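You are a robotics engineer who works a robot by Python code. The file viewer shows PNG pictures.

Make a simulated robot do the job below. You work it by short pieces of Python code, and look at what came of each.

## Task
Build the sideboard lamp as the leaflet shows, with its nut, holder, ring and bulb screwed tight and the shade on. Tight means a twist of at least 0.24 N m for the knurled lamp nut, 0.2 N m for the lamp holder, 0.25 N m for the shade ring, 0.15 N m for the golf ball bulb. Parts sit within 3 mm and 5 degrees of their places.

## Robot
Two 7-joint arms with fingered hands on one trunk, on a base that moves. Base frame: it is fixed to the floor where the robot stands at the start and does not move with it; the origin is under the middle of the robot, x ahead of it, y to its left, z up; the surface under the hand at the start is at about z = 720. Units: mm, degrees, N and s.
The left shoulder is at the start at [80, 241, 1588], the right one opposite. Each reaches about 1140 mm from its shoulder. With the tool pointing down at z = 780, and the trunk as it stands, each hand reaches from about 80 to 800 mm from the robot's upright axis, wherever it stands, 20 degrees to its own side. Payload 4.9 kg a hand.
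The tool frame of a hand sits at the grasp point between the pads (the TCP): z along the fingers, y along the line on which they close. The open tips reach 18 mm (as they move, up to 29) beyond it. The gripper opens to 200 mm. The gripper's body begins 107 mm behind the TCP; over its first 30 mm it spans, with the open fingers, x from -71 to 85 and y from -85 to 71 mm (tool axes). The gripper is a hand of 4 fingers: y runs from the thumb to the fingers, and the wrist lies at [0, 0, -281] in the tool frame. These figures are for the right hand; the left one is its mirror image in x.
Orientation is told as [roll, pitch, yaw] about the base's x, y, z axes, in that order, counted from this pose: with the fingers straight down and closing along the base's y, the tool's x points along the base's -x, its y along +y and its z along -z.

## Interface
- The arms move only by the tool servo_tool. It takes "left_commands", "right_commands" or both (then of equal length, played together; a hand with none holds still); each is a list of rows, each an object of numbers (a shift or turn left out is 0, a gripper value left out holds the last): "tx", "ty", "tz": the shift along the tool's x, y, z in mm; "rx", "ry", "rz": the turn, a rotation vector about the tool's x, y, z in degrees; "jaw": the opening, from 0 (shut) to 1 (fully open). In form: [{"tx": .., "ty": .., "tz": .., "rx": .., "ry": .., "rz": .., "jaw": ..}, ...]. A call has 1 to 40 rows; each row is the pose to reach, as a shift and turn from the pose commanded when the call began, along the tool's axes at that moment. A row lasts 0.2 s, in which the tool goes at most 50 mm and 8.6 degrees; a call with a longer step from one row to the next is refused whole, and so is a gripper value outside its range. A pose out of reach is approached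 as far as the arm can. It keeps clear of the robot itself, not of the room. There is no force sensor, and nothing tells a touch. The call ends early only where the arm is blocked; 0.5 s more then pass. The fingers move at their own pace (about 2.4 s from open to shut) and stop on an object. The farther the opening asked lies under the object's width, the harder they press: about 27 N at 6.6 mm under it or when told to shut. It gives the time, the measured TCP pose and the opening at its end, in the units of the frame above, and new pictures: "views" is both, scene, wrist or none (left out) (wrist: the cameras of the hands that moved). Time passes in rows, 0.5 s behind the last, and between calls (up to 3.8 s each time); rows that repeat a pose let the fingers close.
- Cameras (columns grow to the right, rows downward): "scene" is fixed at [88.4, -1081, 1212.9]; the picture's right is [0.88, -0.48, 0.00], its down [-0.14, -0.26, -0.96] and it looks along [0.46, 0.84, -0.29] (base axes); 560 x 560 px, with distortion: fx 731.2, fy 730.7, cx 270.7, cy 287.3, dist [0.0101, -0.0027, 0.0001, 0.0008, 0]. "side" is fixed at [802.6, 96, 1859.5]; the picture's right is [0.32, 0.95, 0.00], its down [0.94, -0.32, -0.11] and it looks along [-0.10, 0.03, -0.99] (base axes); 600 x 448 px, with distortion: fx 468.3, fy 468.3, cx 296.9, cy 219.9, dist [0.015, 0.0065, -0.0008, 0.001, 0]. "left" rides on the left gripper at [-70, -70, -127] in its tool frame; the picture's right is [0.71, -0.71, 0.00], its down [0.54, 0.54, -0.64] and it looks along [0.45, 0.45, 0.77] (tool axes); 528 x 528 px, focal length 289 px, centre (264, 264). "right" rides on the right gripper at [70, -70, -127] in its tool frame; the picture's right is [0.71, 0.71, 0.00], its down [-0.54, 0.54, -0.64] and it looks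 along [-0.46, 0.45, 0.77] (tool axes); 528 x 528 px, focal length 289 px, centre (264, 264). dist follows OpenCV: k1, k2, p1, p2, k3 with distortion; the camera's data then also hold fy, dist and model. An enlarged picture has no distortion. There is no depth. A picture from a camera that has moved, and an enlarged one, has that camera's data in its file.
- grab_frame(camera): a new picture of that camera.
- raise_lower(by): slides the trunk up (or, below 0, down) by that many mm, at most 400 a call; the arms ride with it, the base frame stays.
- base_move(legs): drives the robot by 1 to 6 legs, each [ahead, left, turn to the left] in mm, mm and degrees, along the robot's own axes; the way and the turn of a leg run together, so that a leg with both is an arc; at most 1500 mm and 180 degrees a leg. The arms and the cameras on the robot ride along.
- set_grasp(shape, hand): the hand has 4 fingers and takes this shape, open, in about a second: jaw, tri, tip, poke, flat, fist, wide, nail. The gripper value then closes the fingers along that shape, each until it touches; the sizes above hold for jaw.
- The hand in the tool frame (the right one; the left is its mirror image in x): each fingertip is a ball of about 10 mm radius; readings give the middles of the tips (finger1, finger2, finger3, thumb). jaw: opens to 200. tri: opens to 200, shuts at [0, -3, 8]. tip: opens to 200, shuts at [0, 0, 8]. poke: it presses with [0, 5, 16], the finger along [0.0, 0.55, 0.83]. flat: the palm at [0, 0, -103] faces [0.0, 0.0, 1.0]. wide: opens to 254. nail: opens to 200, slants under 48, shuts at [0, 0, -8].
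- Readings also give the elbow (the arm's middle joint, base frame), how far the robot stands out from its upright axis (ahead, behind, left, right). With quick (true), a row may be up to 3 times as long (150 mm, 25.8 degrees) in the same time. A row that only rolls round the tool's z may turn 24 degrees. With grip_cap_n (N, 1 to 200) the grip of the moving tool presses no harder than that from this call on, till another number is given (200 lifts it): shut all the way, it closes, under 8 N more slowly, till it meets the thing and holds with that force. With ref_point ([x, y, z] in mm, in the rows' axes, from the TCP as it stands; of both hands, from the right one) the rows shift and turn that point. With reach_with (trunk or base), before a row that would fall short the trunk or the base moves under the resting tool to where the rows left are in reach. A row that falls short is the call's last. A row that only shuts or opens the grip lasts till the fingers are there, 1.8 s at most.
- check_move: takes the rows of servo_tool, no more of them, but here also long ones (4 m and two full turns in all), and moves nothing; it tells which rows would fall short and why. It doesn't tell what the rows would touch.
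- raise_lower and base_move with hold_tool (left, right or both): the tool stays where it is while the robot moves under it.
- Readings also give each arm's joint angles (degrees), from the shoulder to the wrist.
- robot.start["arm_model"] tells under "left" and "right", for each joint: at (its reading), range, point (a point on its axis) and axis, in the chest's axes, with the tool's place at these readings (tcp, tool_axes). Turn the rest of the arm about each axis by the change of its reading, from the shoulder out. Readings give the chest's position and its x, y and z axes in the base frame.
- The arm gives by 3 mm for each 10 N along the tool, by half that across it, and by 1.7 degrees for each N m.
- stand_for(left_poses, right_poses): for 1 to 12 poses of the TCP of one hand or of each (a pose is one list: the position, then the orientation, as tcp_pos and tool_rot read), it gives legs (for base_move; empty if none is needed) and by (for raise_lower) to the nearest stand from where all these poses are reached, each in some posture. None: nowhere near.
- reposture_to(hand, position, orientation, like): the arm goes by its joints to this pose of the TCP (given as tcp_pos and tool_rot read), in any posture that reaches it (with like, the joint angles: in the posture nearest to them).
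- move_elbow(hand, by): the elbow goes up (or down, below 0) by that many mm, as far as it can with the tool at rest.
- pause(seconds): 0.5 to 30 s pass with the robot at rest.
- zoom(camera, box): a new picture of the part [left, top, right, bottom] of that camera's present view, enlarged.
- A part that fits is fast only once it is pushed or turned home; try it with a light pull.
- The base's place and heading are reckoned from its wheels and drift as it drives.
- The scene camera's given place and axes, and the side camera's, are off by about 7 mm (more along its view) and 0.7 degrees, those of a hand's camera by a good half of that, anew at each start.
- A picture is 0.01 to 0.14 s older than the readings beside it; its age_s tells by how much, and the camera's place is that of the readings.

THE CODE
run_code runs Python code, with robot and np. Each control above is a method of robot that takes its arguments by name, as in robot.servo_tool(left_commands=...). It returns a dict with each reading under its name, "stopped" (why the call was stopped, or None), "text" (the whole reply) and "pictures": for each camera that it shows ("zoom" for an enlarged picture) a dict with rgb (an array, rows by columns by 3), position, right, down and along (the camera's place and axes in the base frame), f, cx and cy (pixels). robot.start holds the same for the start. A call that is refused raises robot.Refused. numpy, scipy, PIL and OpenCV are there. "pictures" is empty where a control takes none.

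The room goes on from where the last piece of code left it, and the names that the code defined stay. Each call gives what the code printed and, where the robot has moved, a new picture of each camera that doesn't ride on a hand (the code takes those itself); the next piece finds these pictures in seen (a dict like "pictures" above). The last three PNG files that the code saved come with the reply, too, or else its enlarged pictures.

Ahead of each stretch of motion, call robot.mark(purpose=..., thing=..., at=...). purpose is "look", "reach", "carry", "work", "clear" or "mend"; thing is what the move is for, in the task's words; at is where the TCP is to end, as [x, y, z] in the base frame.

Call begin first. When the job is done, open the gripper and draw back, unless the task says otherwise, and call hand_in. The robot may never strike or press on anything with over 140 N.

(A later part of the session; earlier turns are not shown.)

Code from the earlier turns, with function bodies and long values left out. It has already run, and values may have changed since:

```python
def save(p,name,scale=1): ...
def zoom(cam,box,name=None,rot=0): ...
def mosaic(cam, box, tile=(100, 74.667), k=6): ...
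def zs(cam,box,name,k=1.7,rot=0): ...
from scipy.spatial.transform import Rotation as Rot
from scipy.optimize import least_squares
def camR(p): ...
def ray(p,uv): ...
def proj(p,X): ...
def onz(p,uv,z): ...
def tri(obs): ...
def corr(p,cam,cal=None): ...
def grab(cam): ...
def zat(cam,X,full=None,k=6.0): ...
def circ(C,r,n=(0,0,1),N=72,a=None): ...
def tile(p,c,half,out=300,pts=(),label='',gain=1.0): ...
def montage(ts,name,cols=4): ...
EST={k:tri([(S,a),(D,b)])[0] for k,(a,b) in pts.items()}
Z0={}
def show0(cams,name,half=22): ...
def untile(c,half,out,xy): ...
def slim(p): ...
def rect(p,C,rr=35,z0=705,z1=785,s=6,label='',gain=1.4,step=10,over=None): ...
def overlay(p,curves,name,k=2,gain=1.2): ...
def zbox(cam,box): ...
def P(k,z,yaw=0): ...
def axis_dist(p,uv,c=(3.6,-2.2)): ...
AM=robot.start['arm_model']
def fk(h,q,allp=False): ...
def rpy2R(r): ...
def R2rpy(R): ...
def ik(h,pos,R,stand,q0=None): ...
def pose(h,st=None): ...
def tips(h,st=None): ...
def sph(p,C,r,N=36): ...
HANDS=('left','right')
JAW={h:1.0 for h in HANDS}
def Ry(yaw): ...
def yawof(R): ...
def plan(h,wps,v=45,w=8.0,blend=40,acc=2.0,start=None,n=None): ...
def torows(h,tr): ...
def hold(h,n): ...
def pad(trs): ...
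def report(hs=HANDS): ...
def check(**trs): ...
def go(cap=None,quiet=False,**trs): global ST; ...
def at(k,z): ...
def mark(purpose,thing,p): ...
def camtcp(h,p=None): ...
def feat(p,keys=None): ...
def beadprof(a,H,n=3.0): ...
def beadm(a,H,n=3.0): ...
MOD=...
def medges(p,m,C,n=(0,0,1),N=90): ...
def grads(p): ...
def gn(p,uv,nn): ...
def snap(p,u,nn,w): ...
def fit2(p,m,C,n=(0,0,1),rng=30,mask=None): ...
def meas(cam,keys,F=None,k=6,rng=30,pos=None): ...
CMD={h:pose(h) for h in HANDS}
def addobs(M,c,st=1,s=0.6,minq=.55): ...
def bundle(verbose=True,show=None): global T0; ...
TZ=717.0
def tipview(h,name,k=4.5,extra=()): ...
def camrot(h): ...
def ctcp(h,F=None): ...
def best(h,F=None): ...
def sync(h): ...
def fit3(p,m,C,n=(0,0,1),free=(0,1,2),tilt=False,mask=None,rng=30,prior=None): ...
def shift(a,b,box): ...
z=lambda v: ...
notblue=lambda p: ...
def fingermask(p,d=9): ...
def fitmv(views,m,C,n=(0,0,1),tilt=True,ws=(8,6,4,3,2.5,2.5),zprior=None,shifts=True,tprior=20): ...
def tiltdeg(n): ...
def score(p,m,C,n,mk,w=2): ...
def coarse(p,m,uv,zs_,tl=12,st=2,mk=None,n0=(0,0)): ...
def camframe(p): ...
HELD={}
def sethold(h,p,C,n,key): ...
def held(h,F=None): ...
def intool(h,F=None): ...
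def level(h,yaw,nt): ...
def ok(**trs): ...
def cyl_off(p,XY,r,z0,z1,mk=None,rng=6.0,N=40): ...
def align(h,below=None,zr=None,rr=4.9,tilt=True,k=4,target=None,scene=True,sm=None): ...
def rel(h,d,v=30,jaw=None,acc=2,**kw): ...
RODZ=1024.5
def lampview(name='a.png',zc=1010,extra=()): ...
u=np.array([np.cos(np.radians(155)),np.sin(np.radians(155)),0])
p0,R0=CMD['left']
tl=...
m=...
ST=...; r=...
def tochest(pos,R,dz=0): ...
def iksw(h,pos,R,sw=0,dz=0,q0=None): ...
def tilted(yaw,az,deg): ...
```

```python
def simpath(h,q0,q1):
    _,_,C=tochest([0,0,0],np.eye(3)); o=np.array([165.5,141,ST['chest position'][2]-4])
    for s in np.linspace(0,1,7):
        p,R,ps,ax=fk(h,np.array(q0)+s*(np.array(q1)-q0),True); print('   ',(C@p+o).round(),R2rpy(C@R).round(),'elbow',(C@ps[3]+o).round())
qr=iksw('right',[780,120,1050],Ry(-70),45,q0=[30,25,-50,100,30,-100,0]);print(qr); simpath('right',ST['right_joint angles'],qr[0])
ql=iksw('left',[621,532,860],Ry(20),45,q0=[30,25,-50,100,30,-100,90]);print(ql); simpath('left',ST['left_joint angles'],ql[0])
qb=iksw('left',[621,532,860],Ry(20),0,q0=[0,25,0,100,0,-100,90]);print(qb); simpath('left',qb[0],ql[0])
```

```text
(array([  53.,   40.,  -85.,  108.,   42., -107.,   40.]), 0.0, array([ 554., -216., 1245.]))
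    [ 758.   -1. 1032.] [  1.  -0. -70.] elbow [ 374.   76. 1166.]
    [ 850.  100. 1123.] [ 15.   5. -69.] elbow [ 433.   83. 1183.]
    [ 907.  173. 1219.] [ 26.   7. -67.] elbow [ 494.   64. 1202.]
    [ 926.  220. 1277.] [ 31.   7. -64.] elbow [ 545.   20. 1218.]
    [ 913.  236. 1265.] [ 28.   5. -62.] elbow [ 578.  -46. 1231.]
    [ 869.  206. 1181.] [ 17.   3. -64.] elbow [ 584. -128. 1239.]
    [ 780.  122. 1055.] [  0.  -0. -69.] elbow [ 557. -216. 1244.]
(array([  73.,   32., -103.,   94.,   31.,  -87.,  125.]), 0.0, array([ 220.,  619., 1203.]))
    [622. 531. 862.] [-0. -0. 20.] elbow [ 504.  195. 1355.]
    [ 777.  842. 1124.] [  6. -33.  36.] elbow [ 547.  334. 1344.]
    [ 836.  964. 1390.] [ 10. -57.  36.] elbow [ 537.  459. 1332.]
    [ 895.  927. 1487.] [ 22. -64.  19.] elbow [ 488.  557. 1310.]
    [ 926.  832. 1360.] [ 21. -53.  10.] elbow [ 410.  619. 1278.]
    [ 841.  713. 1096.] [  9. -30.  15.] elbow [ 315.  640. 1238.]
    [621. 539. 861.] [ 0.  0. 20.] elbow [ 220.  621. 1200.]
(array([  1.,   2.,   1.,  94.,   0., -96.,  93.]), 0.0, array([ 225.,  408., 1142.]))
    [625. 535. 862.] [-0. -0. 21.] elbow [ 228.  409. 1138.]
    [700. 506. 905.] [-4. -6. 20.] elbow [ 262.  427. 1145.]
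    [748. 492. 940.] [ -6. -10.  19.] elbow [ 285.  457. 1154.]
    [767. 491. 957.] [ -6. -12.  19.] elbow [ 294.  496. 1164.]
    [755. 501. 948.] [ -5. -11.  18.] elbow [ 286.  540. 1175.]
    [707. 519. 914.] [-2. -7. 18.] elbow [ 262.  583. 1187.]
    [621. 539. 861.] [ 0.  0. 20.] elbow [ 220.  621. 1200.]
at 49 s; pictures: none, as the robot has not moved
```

```python
mark('mend','elbows apart',pose('right')[0])
r=robot.raise_lower(by=55,hold_tool='both'); ST=r; print(r['stopped'],r['time_s'],ST['chest position'])
r=robot.move_elbow(hand='right',by=-100); ST=r; print(r['stopped'],r['time_s'],ST['right_elbow']); report(['right'])
if ST['right_elbow'][1]<20:
    r=robot.move_elbow(hand='left',by=-300); ST=r; print(r['stopped'],r['time_s'],ST['left_elbow']); report(['left'])
```

```text
None 51.0 [165.8, 141.7, 1639.3]
None 52.2 [355.8, -11.8, 1199.6]
right [ 760.9    0.6 1032.3] [0.3, -0.2, -70.3] err [0.9 0.6 2.3] [-0.09 -0.35 -0.3 ] w 57.7 q [-60.9, 7.3, 72.7, 109.7, -7.6, -111.2, -18.7]
None 56.7 [226.4, 402.1, 1196.9]
left [622.7 533.1 861.6] [-0.2, 0.1, 19.5] err [0.43 1.75 0.31] [-0.02 -0.01 -0.04] w 199.9 q [-31.4, 2.3, 34.7, 86.4, -1.1, -88.3, 91.0]
at 57 s; pictures: scene, side
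```

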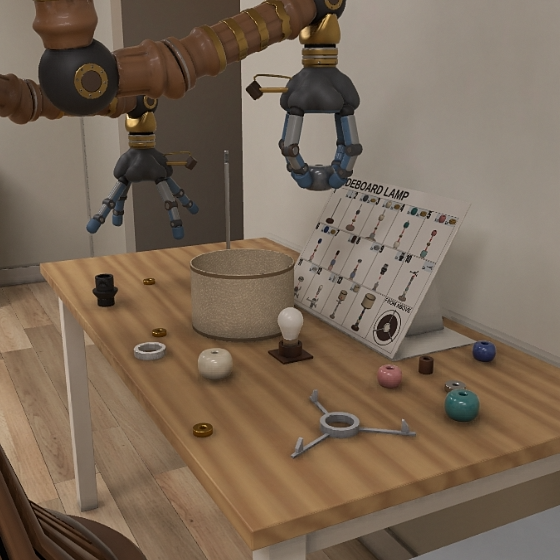

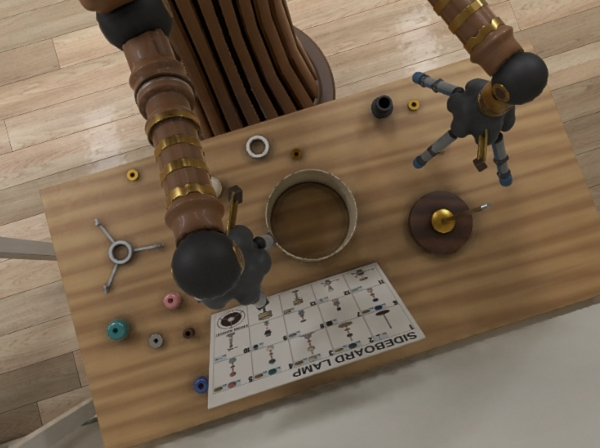

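```python
for h in HANDS: sync(h)
bundle(show=['w3','w4','rod'])
FL=grab('left'); m,t=meas('left',['w3'],FL,rng=25); W=onz(m['w3'][0],m['w3'][1],726); print(W)
pc=ctcp('left',FL)[0]; tgt=CMD['left'][0]+np.r_[W[:2]-pc[:2],0]; tgt[2]=748
tl=plan('left',[dict(p=tgt,yaw=20,jaw=.19)],v=30)
mark('reach','brass washer',tgt); r=go(left=tl); print(ST['left_fingertips'],ctcp('left')[0])
FL=grab('left'); p=tipview('left',None,6) if False else zat('scene',at('w3',760),None,6)
cur=[(sph(p,T,10),'red') for T in tips('left')]+[(circ([T[0],T[1],TZ],3,N=12),'cyan') for T in tips('left')]
overlay(p,cur,'a.png',1.7,1.4); B=zat('left',at('w3',735),FL,3); overlay(B,[(np.array([np.r_[ctcp('left',FL)[0][:2],726]]),'red')],'b.png',1.4)
```

```text
scene [ 0.07 -0.48  0.11  1.59  1.75  9.81] [0.04 0.08 0.08 2.01 1.94 2.12]
side [ 0.23 -0.18  0.14  3.02 -3.23 -8.59] [0.07 0.1  0.08 2.15 1.53 2.13]
left [ 0.3   0.26 -0.21  1.64 -1.76 -1.57] [0.11 0.13 0.11 0.91 1.35 1.51]
right [ 0.07 -0.14 -0.18 -1.53  1.03 -0.39] [0.13 0.11 0.1  0.77 1.33 1.57]
T0 [-1.04  0.62  0.15] view rms [0.03 0.05 0.03 0.37 0.2  0.27]
rod [ 799.51  465.61 1025.1 ] [0.76 0.76 1.94]
w3 [621.71 532.25 725.61] [0.67 0.67 1.97]
w4 [499.17 508.49 725.62] [0.74 0.67 1.96]
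rms 0.4 []
[621.94 530.92 726.  ]
t 60.5 rows 13 chest [164.1, 141.2, 1642.0]
left [621.6 530.  747.4] [-0.3, 0.3, 20.1] err [-0.27 -1.17 -0.6 ] [-0.38  0.18  0.1 ] w 37.8 q [-28.0, 7.3, 35.4, 65.1, -4.2, -71.2, 88.8]
[[-142.3, -0.3, -9.9], [-0.2, 28.4, -7.8], [146.0, -0.1, -13.6], [-0.1, -28.8, -8.0]] [621.16 530.27 748.28]
at 61 s; pictures: scene, side, a.png, b.png
```

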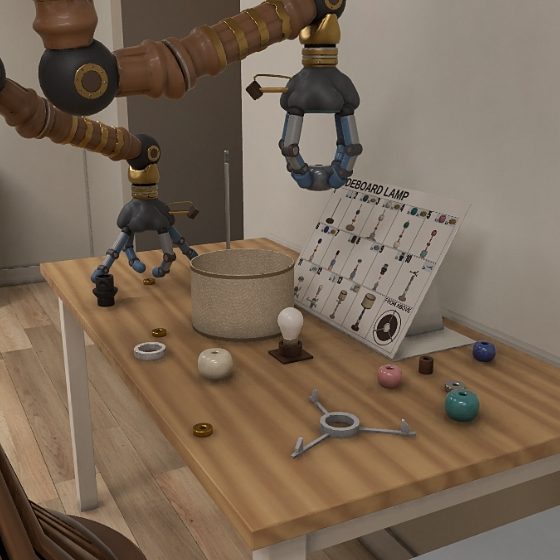

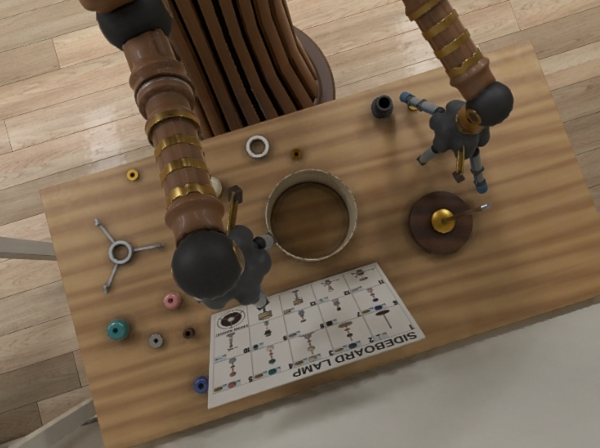

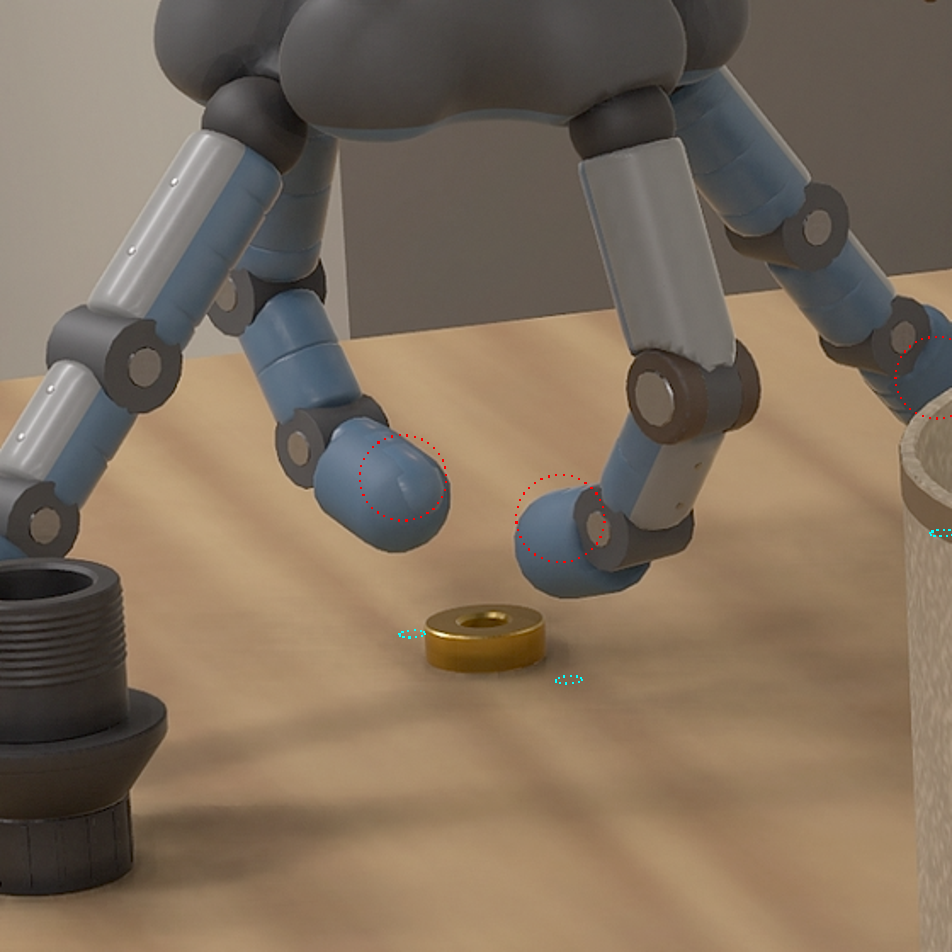

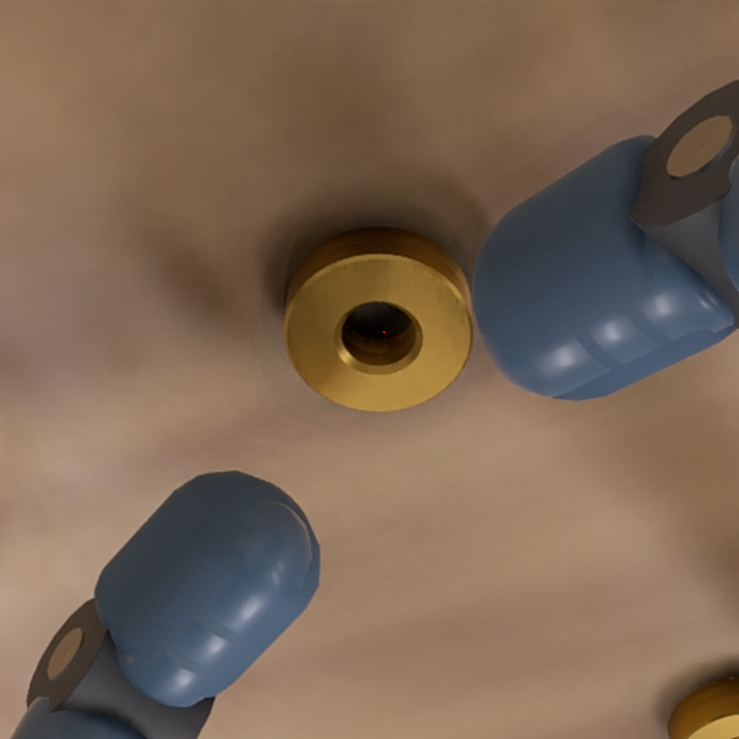

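```python
def locate(h,key,F=None,z=None,k=5,rng=30):
    F=F or grab(h); C=np.array(EST[key]); m=MOD[key]; s0=F['f']/np.dot(C-F['position'],F['along']); kk=min(6,528/(s0*(2.9*m['R']+m['H']*.6)+12))
    p=zat(h,C-[0,0,m['H']/3],F,kk); uv,u,q,d=fit2(p,m,C,rng=rng,mask=fingermask(p)); X=onz(p,uv,C[2] if z is None else z)
    return X,X[:2]-ctcp(h,F)[0][:2],q,(p,uv,q)
X,d,q,o=locate('left','w3',FL); print(X,d,q); addobs({'w3':o},'left',s=1.5)
p0,R0=CMD['left']; p1=p0+np.r_[d,0]; z=lambda v:np.r_[p1[:2],v]
r=go(left=[(z(v),R0,.19) for v in (742,735,729,725.5)],cap=5,quiet=True); print(pose('left')[0],ctcp('left')[0],ST['left_fingertips'])
r=go(left=[(z(725.5),R0,0)]*2,cap=5); print(ctcp('left')[0],ST['left_fingertips'])
A=zat('left',at('w3',725),None,4)
mark('carry','brass washer',z(755))
r=go(left=[(z(v),R0,0) for v in (731,739,747,755)],cap=5); print(ctcp('left')[0],ST['left_fingertips'])
B=zat('left',at('w3',753),None,4); p=zat('scene',at('w3',750),None,6)
montage([overlay(A,[],None,1),overlay(B,[],None,1),tile(p,(280,280),132,528,[],'',1.4)],'a.png',3)
```

```text
[620.3  531.62 725.61] [-0.86  1.35] 0.8333333333333334
[620.1 532.7 725.1] [619.2  531.48 725.36] [[-143.2, -0.3, -10.8], [-0.2, 28.4, -7.8], [146.0, -0.1, -13.6], [-0.1, -28.8, -8.0]]
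t 63.4 rows 2 chest [164.0, 141.0, 1642.0]
left [619.7 530.9 727.1] [-0.1, 0.1, 20.1] err [-1.31 -1.63  1.6 ] [-0.13  0.06  0.1 ] w 20.8 q [-26.5, 8.9, 35.8, 60.1, -5.4, -67.4, 87.8]
[621.03 531.28 727.55] [[-131.5, 0.1, -2.3], [0.9, 18.5, -8.3], [129.8, -0.2, -1.8], [0.7, -20.6, -7.7]]
t 65.0 rows 4 chest [164.0, 141.2, 1642.0]
left [620.  530.2 754.9] [-0.2, 0.2, 20.2] err [-1.01 -2.33 -0.1 ] [-0.26  0.12  0.2 ] w 20.4 q [-28.1, 6.7, 34.9, 66.9, -3.8, -72.5, 89.2]
[620.94 530.18 755.55] [[-122.9, -0.3, 2.9], [0.3, 18.9, -7.7], [123.2, -0.1, 3.1], [0.7, -20.6, -7.7]]
at 65 s; pictures: scene, side, a.png
```

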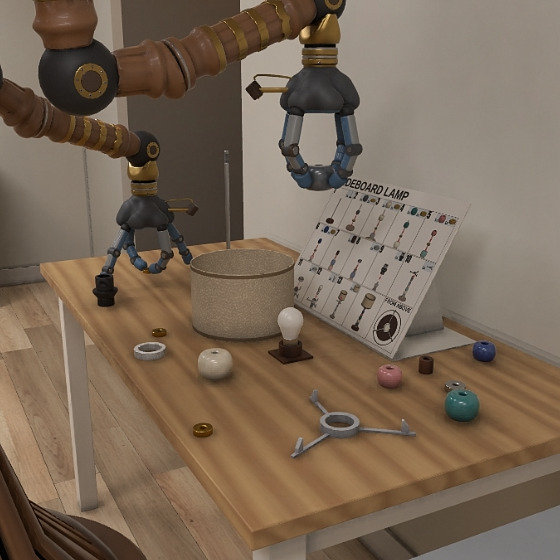

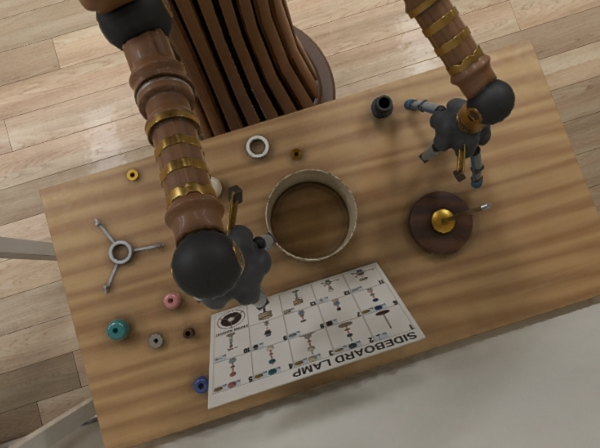

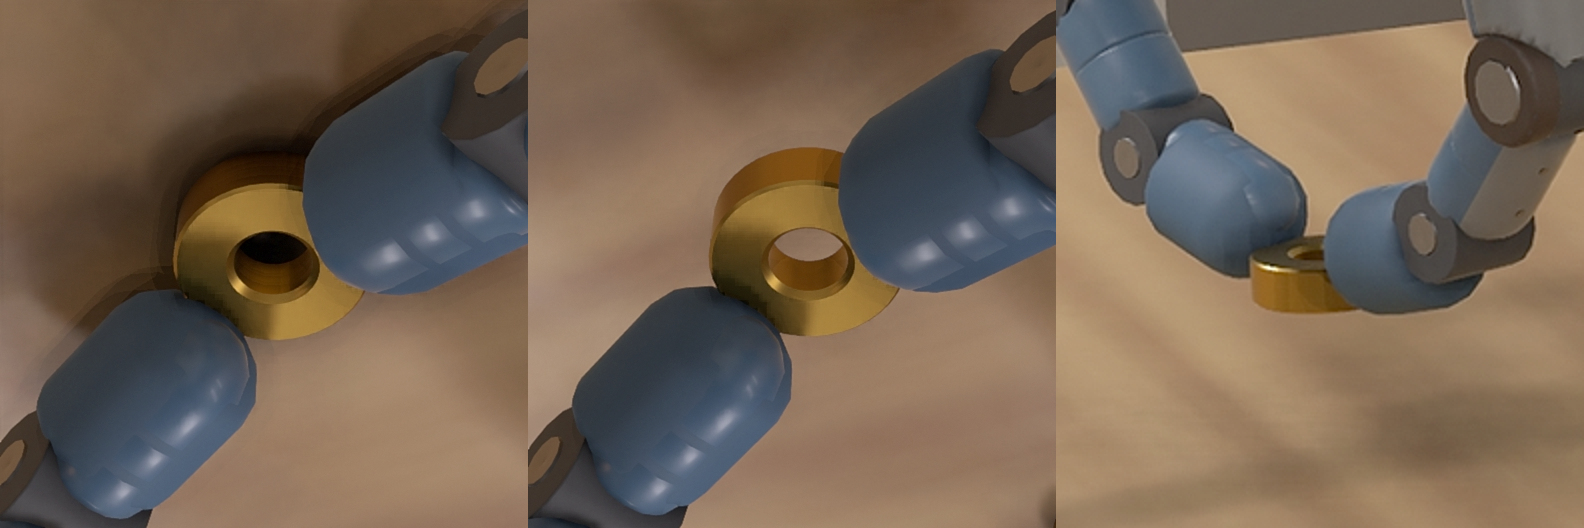

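```python
def findheld(h,key,dz,k=4,tl=6,st=2,zs_=(-1,0,1),sz=.5,zm=None):
    """dz: expected height of the part's top over the TCP (tool upright)"""
    F=grab(h); p,R=ctcp(h,F); m=MOD[key]; C=p-R[:,2]*dz; n=-R[:,2]; B=zat(h,C-n*m['H']*.4,F,k); mk=fingermask(B)
    uv,u,q,d=fit2(B,m,C,n,rng=40,mask=mk)
    C0,n0,bv=coarse(B,m,uv,[C[2]+z_ for z_ in zs_],tl,st,mk,n0=tiltdeg(n))
    C1,n1,sh,qs,ts=fitmv([(B,mk,False)],m,C0,n0,ws=(6,5,4,3,2.5),zprior=(C[2],sz))
    sethold(h,B,C1,n1,key); ct,nt=intool(h,F); print(h,key,'top in tool',ct,'tilt',np.degrees(nt[:2]),qs)
    ps=zat('scene',C1,None,6); uv,u,q,d=fit2(ps,m,C1,n1,rng=14,mask=fingermask(ps,5)); print('  scene shift mm',d*np.linalg.norm(C1-ps['position'])/ps['f'],round(q,2))
    ts.append(tile(ps,u.mean(0),int((u.max(0)-u.min(0)).max()*.7+10),480,[(u,'red')],'',1.4)); return ts
ts=findheld('right','grey',13.5,k=3.5)+findheld('left','w3',-1.5,k=5)
montage(ts,'a.png',2)
```

```text
right grey top in tool [ -0.76  -0.12 -14.13] tilt [-0.14 -0.3 ] [0.85]
  scene shift mm [-1.9   1.68] 0.7
left w3 top in tool [-0.46 -0.52  1.26] tilt [0.51 1.42] [0.9]
  scene shift mm [-0.06  0.94] 0.92
at 65 s; pictures: a.png
```

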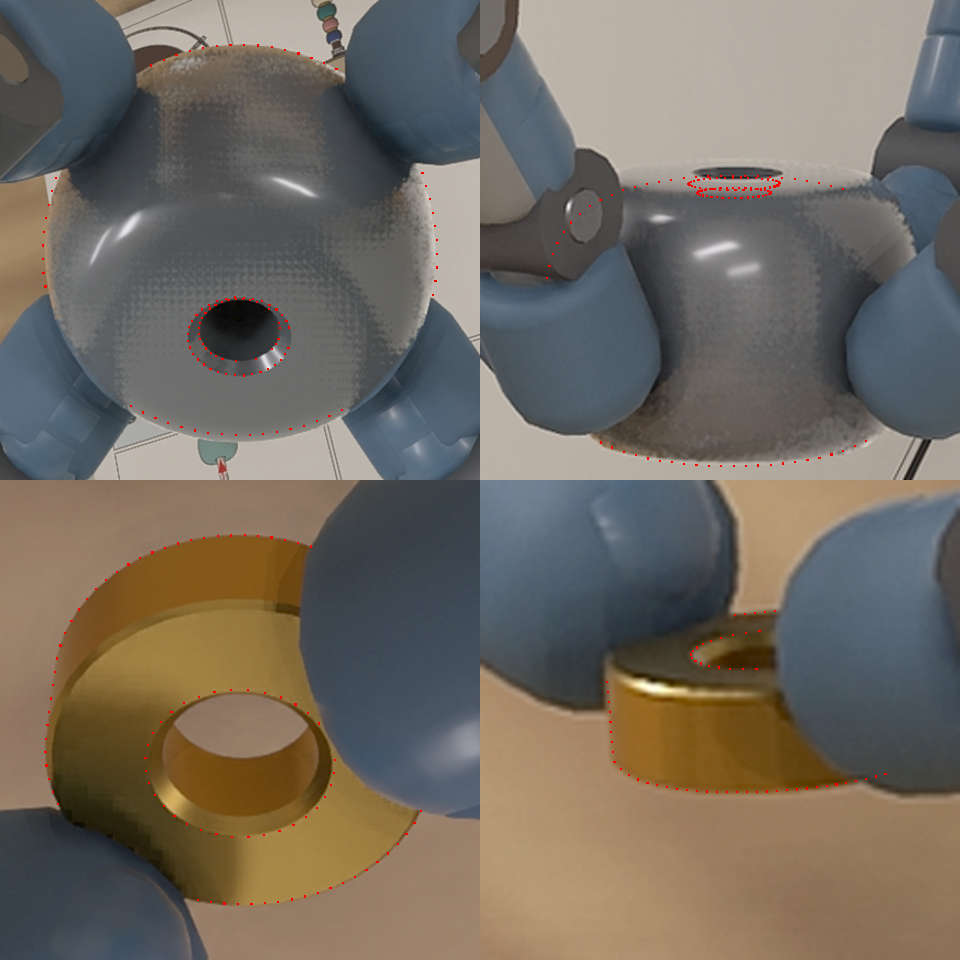

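```python
def beadprof2(a,H,rf,m,n):
    t=np.linspace(-np.pi/2,np.pi/2,25)
    return [(rf+(a-rf)*abs(np.cos(x))**(2/n),H/2*np.sign(x)*abs(np.sin(x))**(2/m)-H/2) for x in t]
Fs=grab('scene');Fd=grab('side')
def fitshape(key,pics):
    a,H=MOD[key]['R'],MOD[key]['H']; x=np.array([a,H,a*.45,2.3,2.3]); C=EST[key]
    sh=[fit2(p,dict(prof=None,circ=MOD[key]['circ']),C,rng=4)[3]*0+fit2(p,MOD[key],C,rng=30)[3] for p in pics]
    for w in (7,5,4,3):
        mk=lambda x:dict(prof=beadprof2(*x),circ=[(7,0),(5.6,-1.4)],H=x[1],R=x[0]); T=[]
        for p,s in zip(pics,sh):
            u,nn=medges(p,mk(x),C); o,wt=snap(p,u+s,nn,w); T.append((u+s+nn*o[:,None],wt))
        def f(y):
            r=[(y[2:5]-[a*.45,2.3,2.3])/[5,.7,.7]]
            for i,p in enumerate(pics):
                uu,n2=medges(p,mk(y[:5]),C); uu=uu+y[5+2*i:7+2*i]; tg,wt=T[i]; j=np.linalg.norm(tg[:,None]-uu[None],axis=2).argmin(1); r.append(wt*np.einsum('ij,ij->i',uu[j]-tg,n2[j]))
            return np.concatenate(r)
        y=least_squares(f,np.r_[x,np.ravel(sh)],loss='cauchy',jac=lambda y:np.array([(f(y+e*.05)-f(y-e*.05))/.1 for e in np.eye(len(y))]).T,max_nfev=8).x; x=y[:5]; sh=list(y[5:].reshape(-1,2))
    ts=[]
    for p,s in zip(pics[:2],sh):
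        u=medges(p,mk(x),C)[0]+s; ts.append(tile(p,u.mean(0)*0+(u.max(0)+u.min(0))/2,int((u.max(0)-u.min(0)).max()*.6),330,[(u,'red')],key,1.5))
    print(key,x); return mk(x),ts
TS=[];NEW={}
for key,extra in (('cream',[Z0['right','cream']]),('teal',[]),('pink',[Z0['right','pink']]),('blue',[Z0['right','blue']])):
    pics=[zat('scene',EST[key]-[0,0,15],Fs)]+[corr(e['nom'],'right') for e in extra]+([zat('side',EST[key],Fd)] if key in('cream','teal') else [])
    NEW[key],ts=fitshape(key,pics); TS+=ts
montage(TS,'a.png',4)
```

```text
cream [28.88 42.1  16.79  2.05  2.42]
teal [24.76 37.07 15.04  1.84  2.38]
pink [19.98 29.51 12.16  2.21  2.14]
blue [19.5  29.4  12.74  2.48  1.78]
at 65 s; pictures: a.png
```

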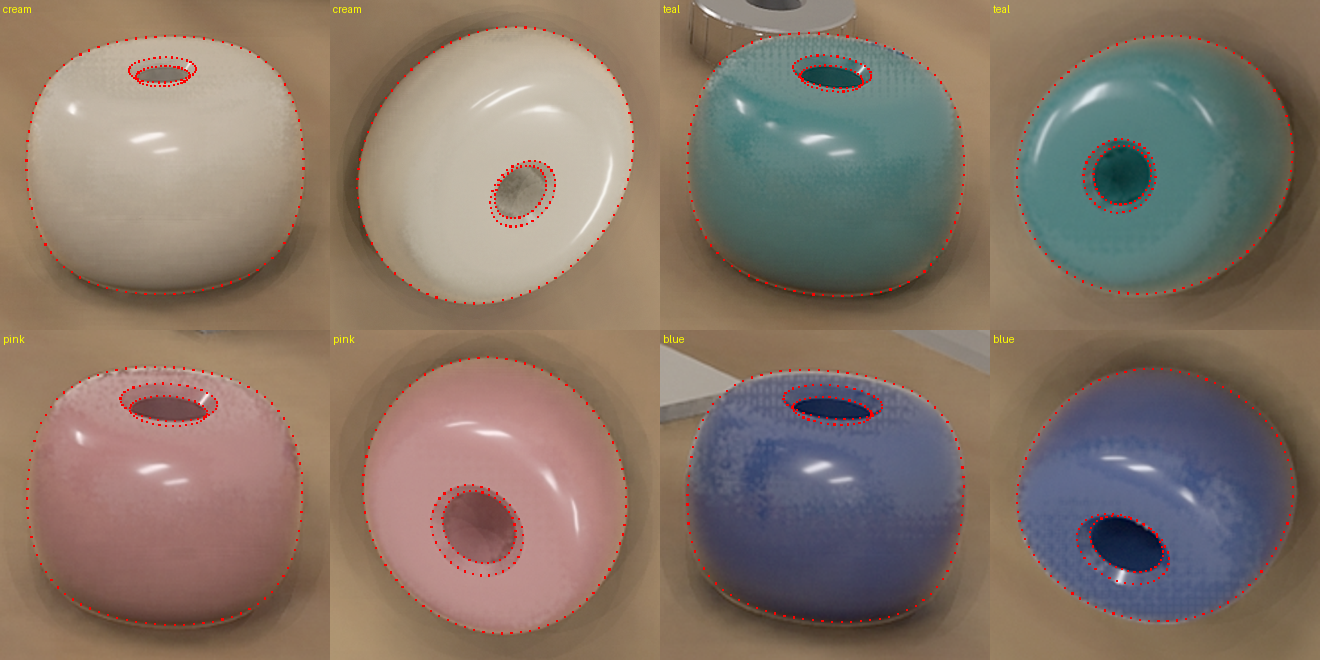

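```python
for k,(a,H) in dict(grey=(28.9,42.1),cream=(28.9,42.1),teal=(24.8,37),pink=(19.95,29.8),blue=(19.7,29.8)).items():
    MOD[k]=dict(prof=beadprof2(a,H,.59*a,2.05,2.35),circ=[(7,0),(5.6,-1.4)],H=H,R=a)
ts=findheld('right','grey',13.5,k=3.5); montage(ts,'b.png')
def overrod(h,yaw,gap,T=None):
    ct,nt=intool(h); Rg=level(h,yaw,nt); T=np.r_[EST['rod'][:2],RODZ] if T is None else T
    return T+[0,0,MOD[HELD[h]['key']]['H']+gap]-Rg@ct,Rg
pg,Rg=overrod('right',-70,11)
tr=plan('right',[dict(p=pg+[-8,-130,-2]),dict(p=pg,R=Rg,v=30)],v=45,acc=2.5,blend=60)
tl=plan('left',[dict(p=[560,560,830])],v=25)
if ok(left=tl,right=tr):
    mark('carry','grey bead',pg); r=go(left=tl,right=tr); print(ST['left_elbow'],ST['right_elbow'])
    off,gap,C,n,B=align('right',k=3.5)
```

```text
right grey top in tool [ -1.52   0.6  -12.9 ] tilt [-0.15  0.85] [0.9]
  scene shift mm [-2.76 -1.5 ] 0.6
t 69.1 rows 15 chest [163.9, 145.0, 1640.9]
left [561.4 559.6 831.1] [-0.3, 0.2, 20.2] err [ 1.4 -0.4  1.1] [-0.35  0.08  0.2 ] w 20.4 q [-28.9, -4.5, 33.5, 88.4, 2.7, -84.7, 89.9]
right [ 798.1  467.3 1064.6] [0.9, -0.1, -69.9] err [-0.52  0.44 -0.09] [ 0.06 -0.03  0.1 ] w 56.8 q [-56.5, 46.2, 50.7, 61.9, -34.4, -93.3, 8.7]
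[177.8, 415.7, 1193.9] [438.0, 244.1, 1352.7]
in hand: moved [-0.06  0.25 -0.01] tilt [ 0.01 -0.19] [0.91]
hand cam: rod off -0.15 q 0.014 z 919..964 -> part off -1.46 along [-0.42 -0.91]
scene: part [-3.35 -2.94] 0.66 rod [0.14 1.3 ] -0.15 -> part off -1.19 gap 11.7
offset [-0.48  1.82]
at 69 s; pictures: scene, side, b.png, a.png
```

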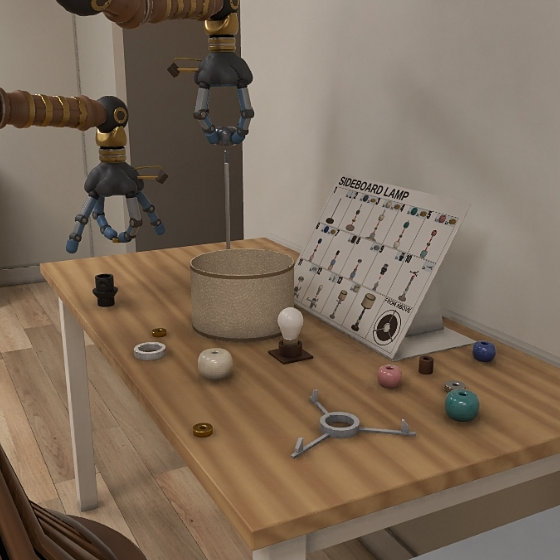

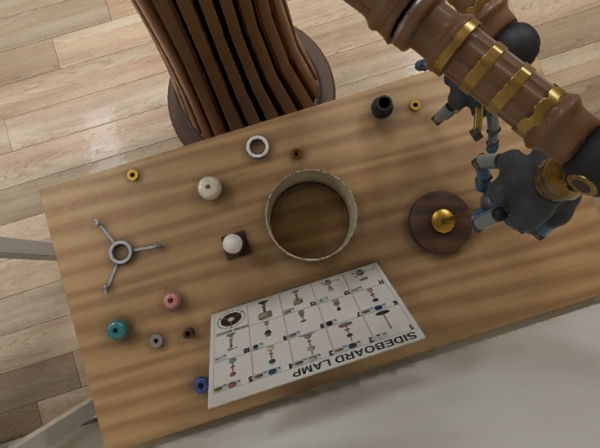

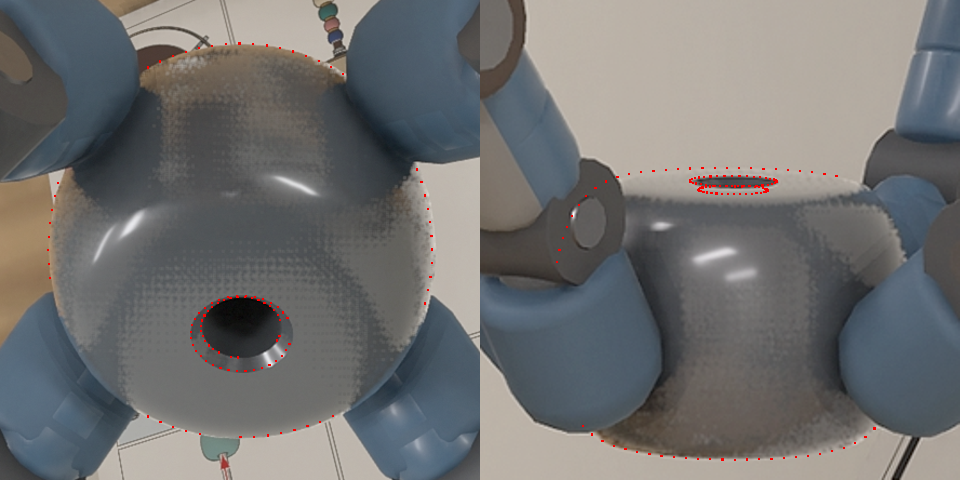

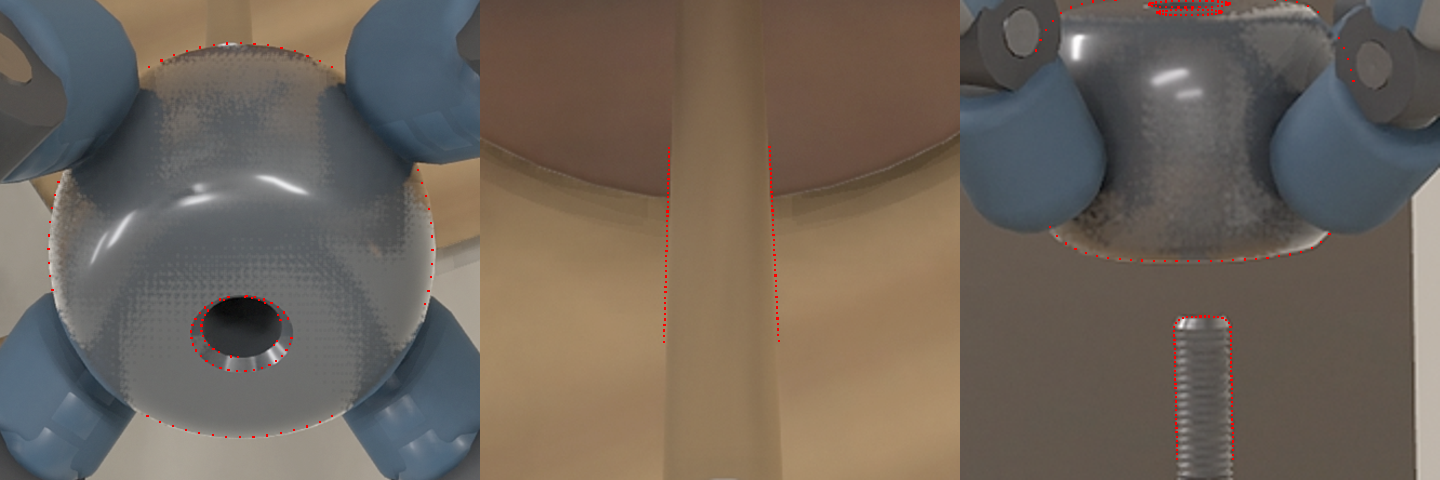

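```python
ps=zat('scene',at('rod',1045),None,6)
o2=cyl_off(ps,EST['rod'],4.9,960,992); print(o2[:3])
im=rect(ps,EST['rod'],40,1000,1090,9,'',1.5,step=10); im.save('a.png')
M=C-n*42.1; es=o2[1]; print(np.dot(M[:2]-EST['rod'][:2],es),np.dot(C[:2]-EST['rod'][:2],es))
```

```text
(np.float64(-0.25000000000002043), array([ 0.91, -0.42]), np.float64(0.030000000000000002))
0.16410588910209484 0.22594991227907682
at 69 s; pictures: a.png
```

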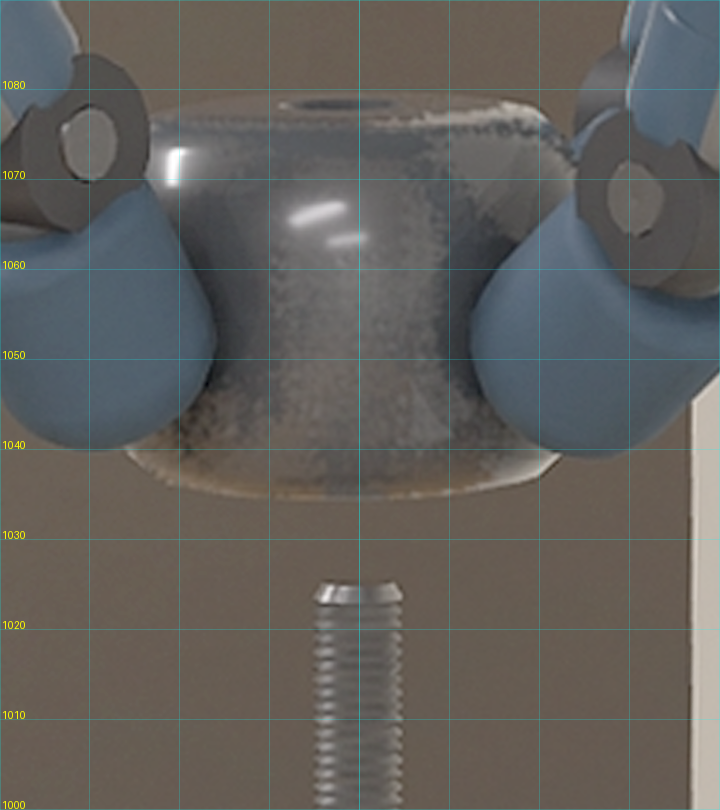

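```python
off=np.linalg.solve(np.array([[-.42,-.91],[.908,-.418]]),[-1.46,-1.5]); print(off)
p0,R0=CMD['right']; j=JAW['right']; d=np.r_[-off,0]
tr=[(p0+d*f+[0,0,-z_],R0,j) for f,z_ in ((.7,3),(1,7),(1,11),(1,16),(1,23),(1,33),(1,45),(1,55),(1,62))]
mark('work','grey bead',tr[-1][0]); r=go(right=tr,cap=14); print(ctcp('right')[0])
def insview(h,k=3.5,zc=None):
    zc=zc or pose(h)[0][2]; ps=zat('scene',at('rod',zc+10),None,6); F=grab(h); B=zat(h,held(h,F)[0],F,k)
    lo=zc-45; o1=cyl_off(ps,EST['rod'],4.9,lo-30,lo)[0]; print('rod off in scene %.2f'%o1)
    montage([overlay(ps,[],None,1,1.4).crop((16,16,544,544)),overlay(B,[],None,1,1.4)],'a.png')
insview('right')
```

```text
[-0.75  1.95]
t 71.4 rows 9 chest [164.1, 145.3, 1640.9]
right [ 798.4  464.1 1002.8] [0.8, -0.2, -69.9] err [-0.97 -0.81  0.11] [-0.07  0.03  0.1 ] w 57.0 q [-53.9, 44.8, 50.3, 53.9, -33.3, -85.9, 10.8]
[ 798.71  464.72 1003.23]
rod off in scene -0.15
at 71 s; pictures: scene, side, a.png
```

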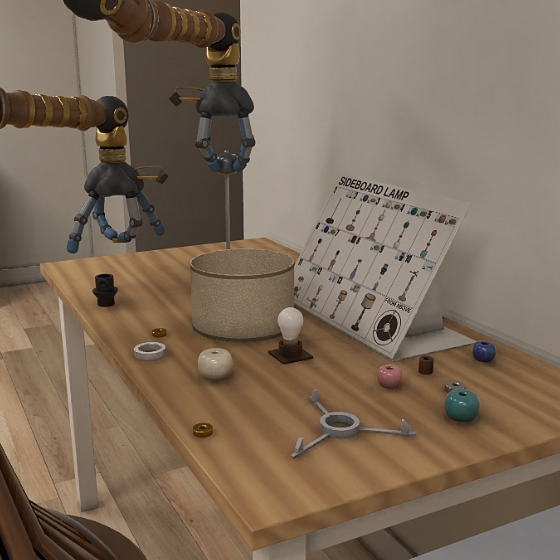

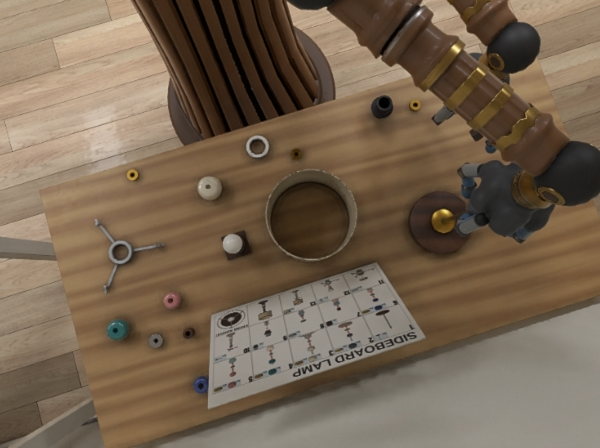

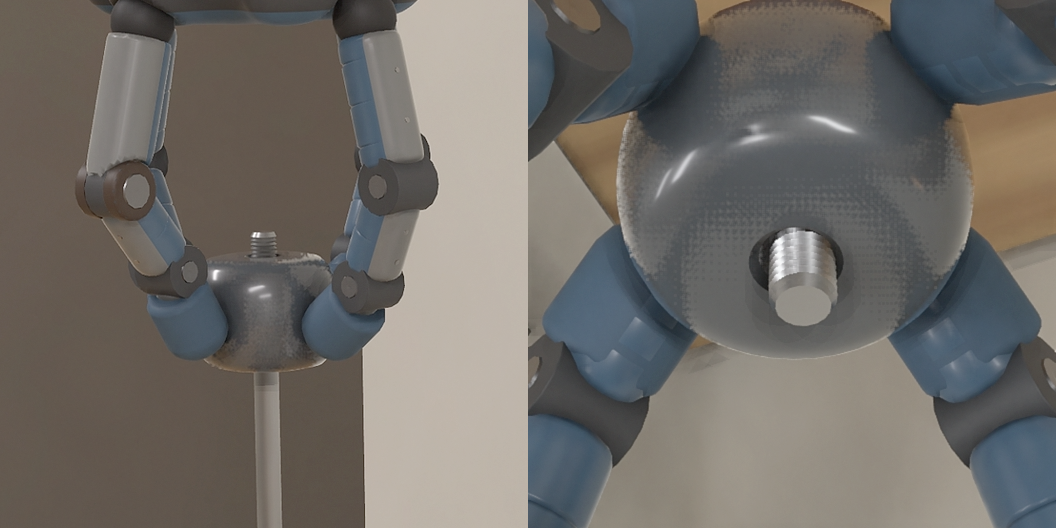

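```python
p0,R0=CMD['right']
tr=plan('right',[dict(p=p0+[-.25,-.55,-20]),dict(p=[p0[0]-.25,p0[1]-.55,929.5])],v=22); tr.append((tr[-1][0],R0,.39))
if ok(right=tr):
    mark('work','grey bead',tr[-1][0]); r=go(right=tr)
    pz=zat('scene',at('rod',930),None,3); montage([overlay(pz,[],None,1,1.4),overlay(zat('right',at('foot',780),None,3),[],None,1.06,1.3)],'a.png')
```

```text
t 74.0 rows 7 chest [163.9, 144.9, 1641.2]
right [798.8 462.9 929. ] [0.9, -0.1, -69.9] err [-0.32 -1.46 -0.5 ] [ 0.06 -0.03  0.1 ] w 76.2 q [-48.2, 46.2, 50.0, 38.1, -35.4, -74.0, 14.5]
at 74 s; pictures: scene, side, a.png
```

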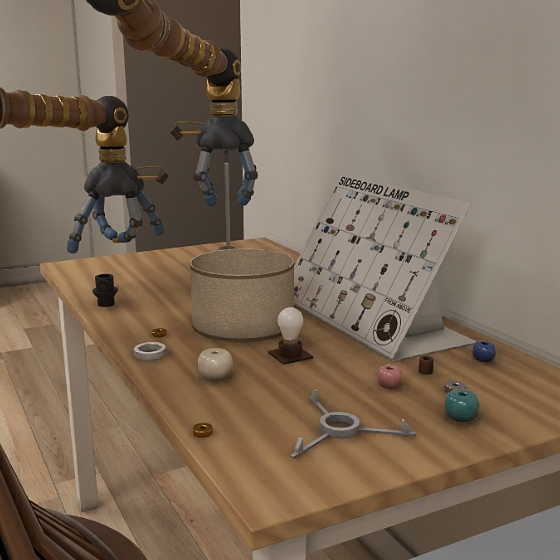

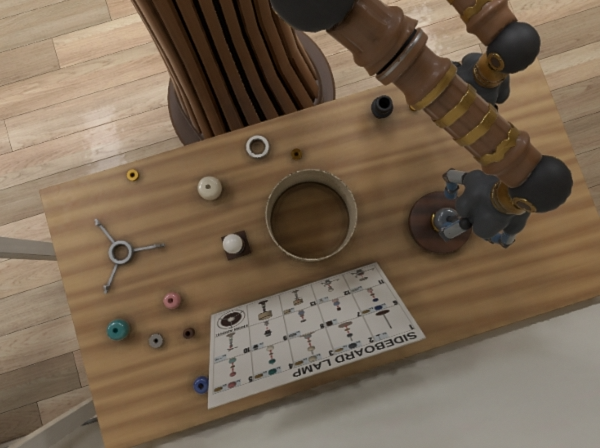

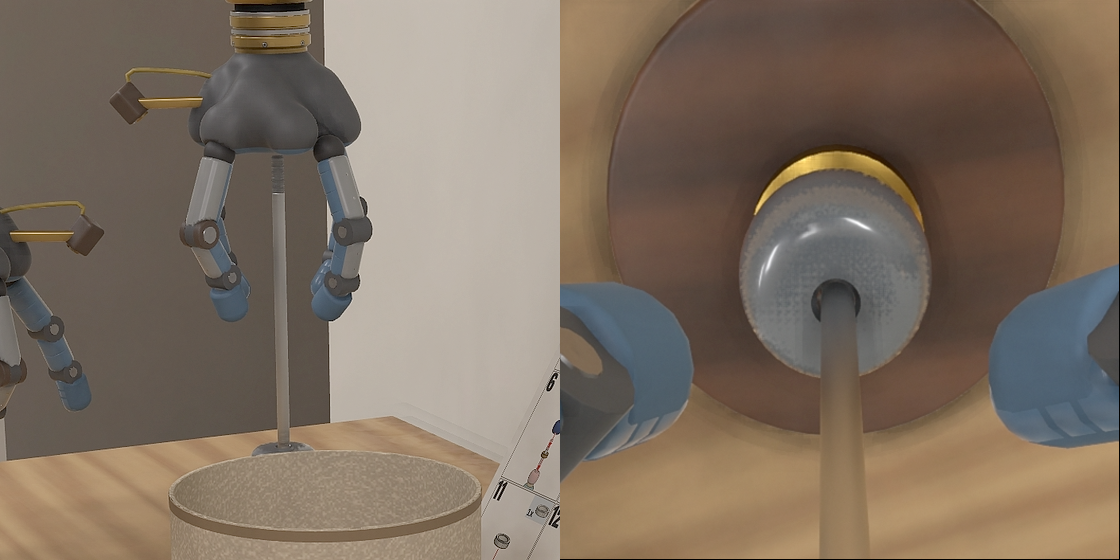

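```python
def q6s(h,tr,step=3): print(h,'q6',[int(iksw(h,p,R)[0][5]) for p,R,j in tr[::step]+tr[-1:]])
def dirv(a): return np.array([np.cos(np.radians(a)),np.sin(np.radians(a)),0])
def stackz(key,z,dz=12,cam='scene'):
    ps=zat(cam,at('rod',z),None,6); return rect(ps,EST['rod'],45,z-45,z+45,5,key)
stackz('grey',800).save('b.png')
p0,R0=CMD['right']
tr=plan('right',[dict(p=p0+dirv(245)*15+[0,0,12],v=22,blend=10),dict(p=p0+dirv(245)*200+[0,0,12],yaw=-70),dict(p=at('cream',880)+[20,40,0]),dict(p=at('cream',820),v=30)],v=48,blend=50)
pg,Rg=overrod('left',20,8)
tl=hold('left',3)+plan('left',[dict(p=[690,508,pg[2]-4]),dict(p=pg,R=Rg,v=28)],v=40,blend=55,acc=2.5)
q6s('right',tr);q6s('left',tl); print(pg,R2rpy(Rg),[ (p[2]-pg[2]).round(1) for p,R,j in tl[-6:]],[np.hypot(*(p-pg)[:2]).round() for p,R,j in tl[-6:]])
```

```text
right q6 [-79, -92, -98, -96, -89, -80, -79]
left q6 [-85, -86, -97, -108, -109, -107, -107]
[ 798.92  465.91 1042.77] [ 1.42  0.51 20.01] [np.float64(-10.2), np.float64(-3.2), np.float64(-1.6), np.float64(-0.7), np.float64(-0.2), np.float64(0.0)] [np.float64(101.0), np.float64(75.0), np.float64(47.0), np.float64(21.0), np.float64(5.0), np.float64(0.0)]
at 74 s; pictures: b.png
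```

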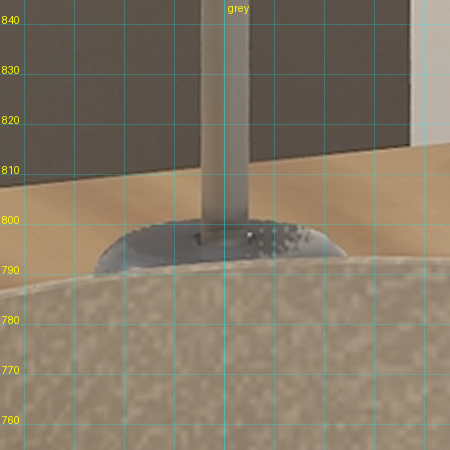

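```python
if ok(left=tl,right=tr):
    mark('carry','brass washer (left hand); right hand reaches for the cream bead',pg); r=go(left=tl,right=tr); print(ST['left_elbow'],ST['right_elbow'])
    off,gap,C,n,B=align('left',k=5)
```

```text
t 78.5 rows 17 chest [164.4, 140.3, 1641.6]
left [ 799.6  466.2 1043.4] [1.4, 0.6, 20.1] err [0.68 0.29 0.63] [-0.05  0.07  0.09] w 20.0 q [-29.5, 26.8, 29.4, 81.4, -14.5, -105.4, 93.8]
right [539.  -39.3 819.1] [-0.2, -0.1, -70.0] err [ 0.17  1.56 -0.9 ] [-0.16  0.15 -0.  ] w 77.1 q [-67.4, -39.1, 30.5, 104.9, 19.6, -71.0, 31.6]
[405.0, 355.9, 1263.6] [291.5, -325.4, 1274.2]
in hand: moved [ 0.65  0.08 -0.02] tilt [-1.22  0.74] [0.84]
hand cam: rod off -1.45 q 0.022 z 959..1004 -> part off 0.94 along [0.45 0.89]
scene: part [  2.35 -15.37] 0.28 rod [13.54 -0.39] -5.3 -> part off -2.38 gap 13.9
offset [-1.73  1.93]
at 79 s; pictures: scene, side, a.png
```

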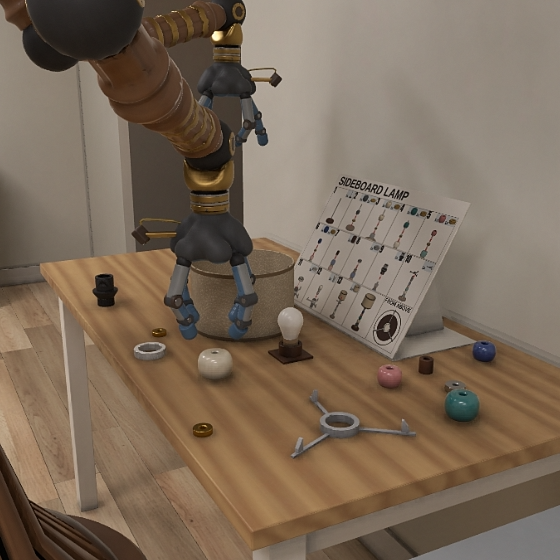

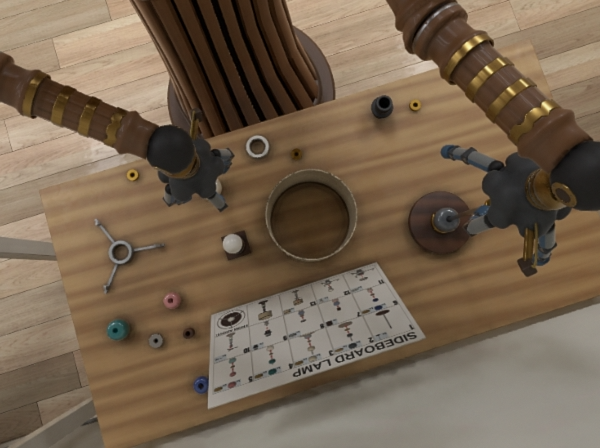

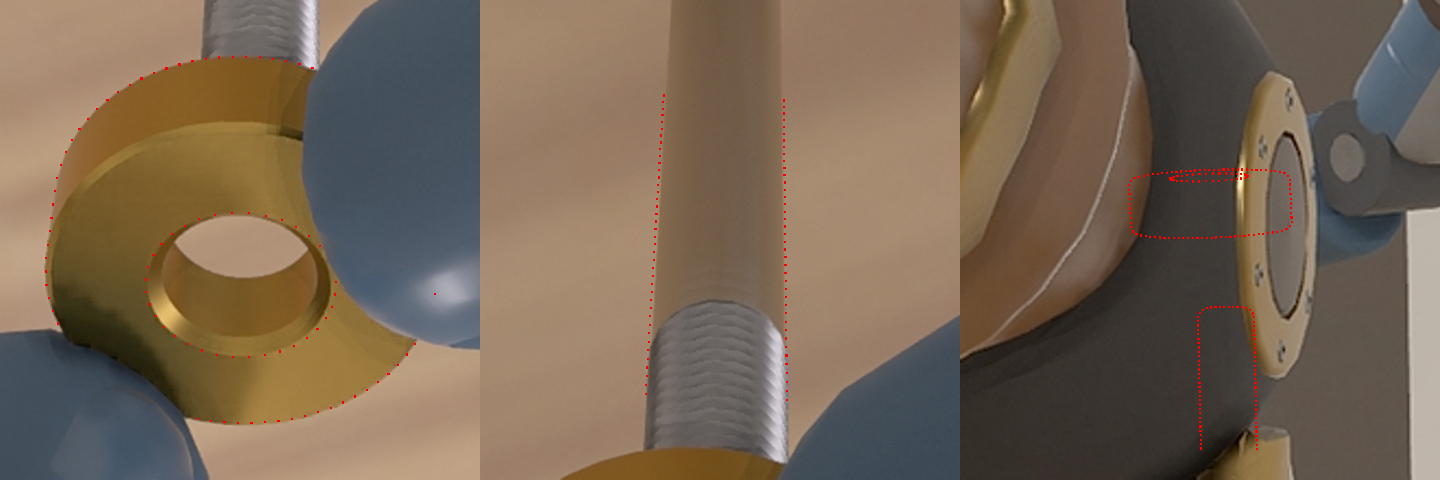

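```python
sethold('left',B,C,n,'w3')
def graspbead(h,key,yaw=None,cap=14,zt=None):
    F=grab(h); X,d,q,o=locate(h,key,F); print(key,X,d,q); addobs({key:o},h,s=.8)
    pc=best(h,F)[0]; cm=CMD[h][0]; m=MOD[key]; zt=zt or max(TZ+m['H']/2+8,741.5)
    tg=np.r_[cm[:2]+d,zt+cm[2]-pc[2]]; R=CMD[h][1] if yaw is None else Ry(yaw); jo=(2*m['R']+16)/200
    tr=plan(h,[dict(p=tg+[0,0,45],R=R,jaw=jo,blend=15),dict(p=tg,v=20)],v=30); tr+=[(tg,R,(2*m['R']-14)/200)]*2
    mark('reach',key+' bead' if key in('grey','cream','teal','pink','blue') else key,tg); go(cap=cap,**{h:tr}); print(ST[h+'_fingertips']); return zt
zt=graspbead('right','cream')
off,gap,C,n,B=align('left',k=5)
```

```text
cream [540.48 -43.01 758.46] [ 1.38 -2.23] 0.9191414244850701
t 81.5 rows 8 chest [164.6, 140.5, 1641.7]
right [539.3 -41.6 746.4] [-0.2, -0.1, -70.0] err [-0.91  1.49 -0.17] [-0.16  0.15 -0.  ] w 51.2 q [-68.4, -34.6, 30.3, 92.0, 18.6, -62.5, 29.1]
[[34.7, -0.2, 7.4], [0.2, 34.1, 6.7], [-32.2, -0.4, 6.5], [0.1, -31.9, 6.7]]
in hand: moved [ 0.38 -0.57 -0.02] tilt [-0.58 -2.29] [0.82]
hand cam: rod off -1.60 q 0.022 z 959..1004 -> part off 1.33 along [0.45 0.89]
scene: part [-0.62  2.12] 0.86 rod [-0.09  1.5 ] 0.2 -> part off 1.61 gap 7.9
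offset [1.99 0.49]
at 82 s; pictures: scene, side, a.png
```

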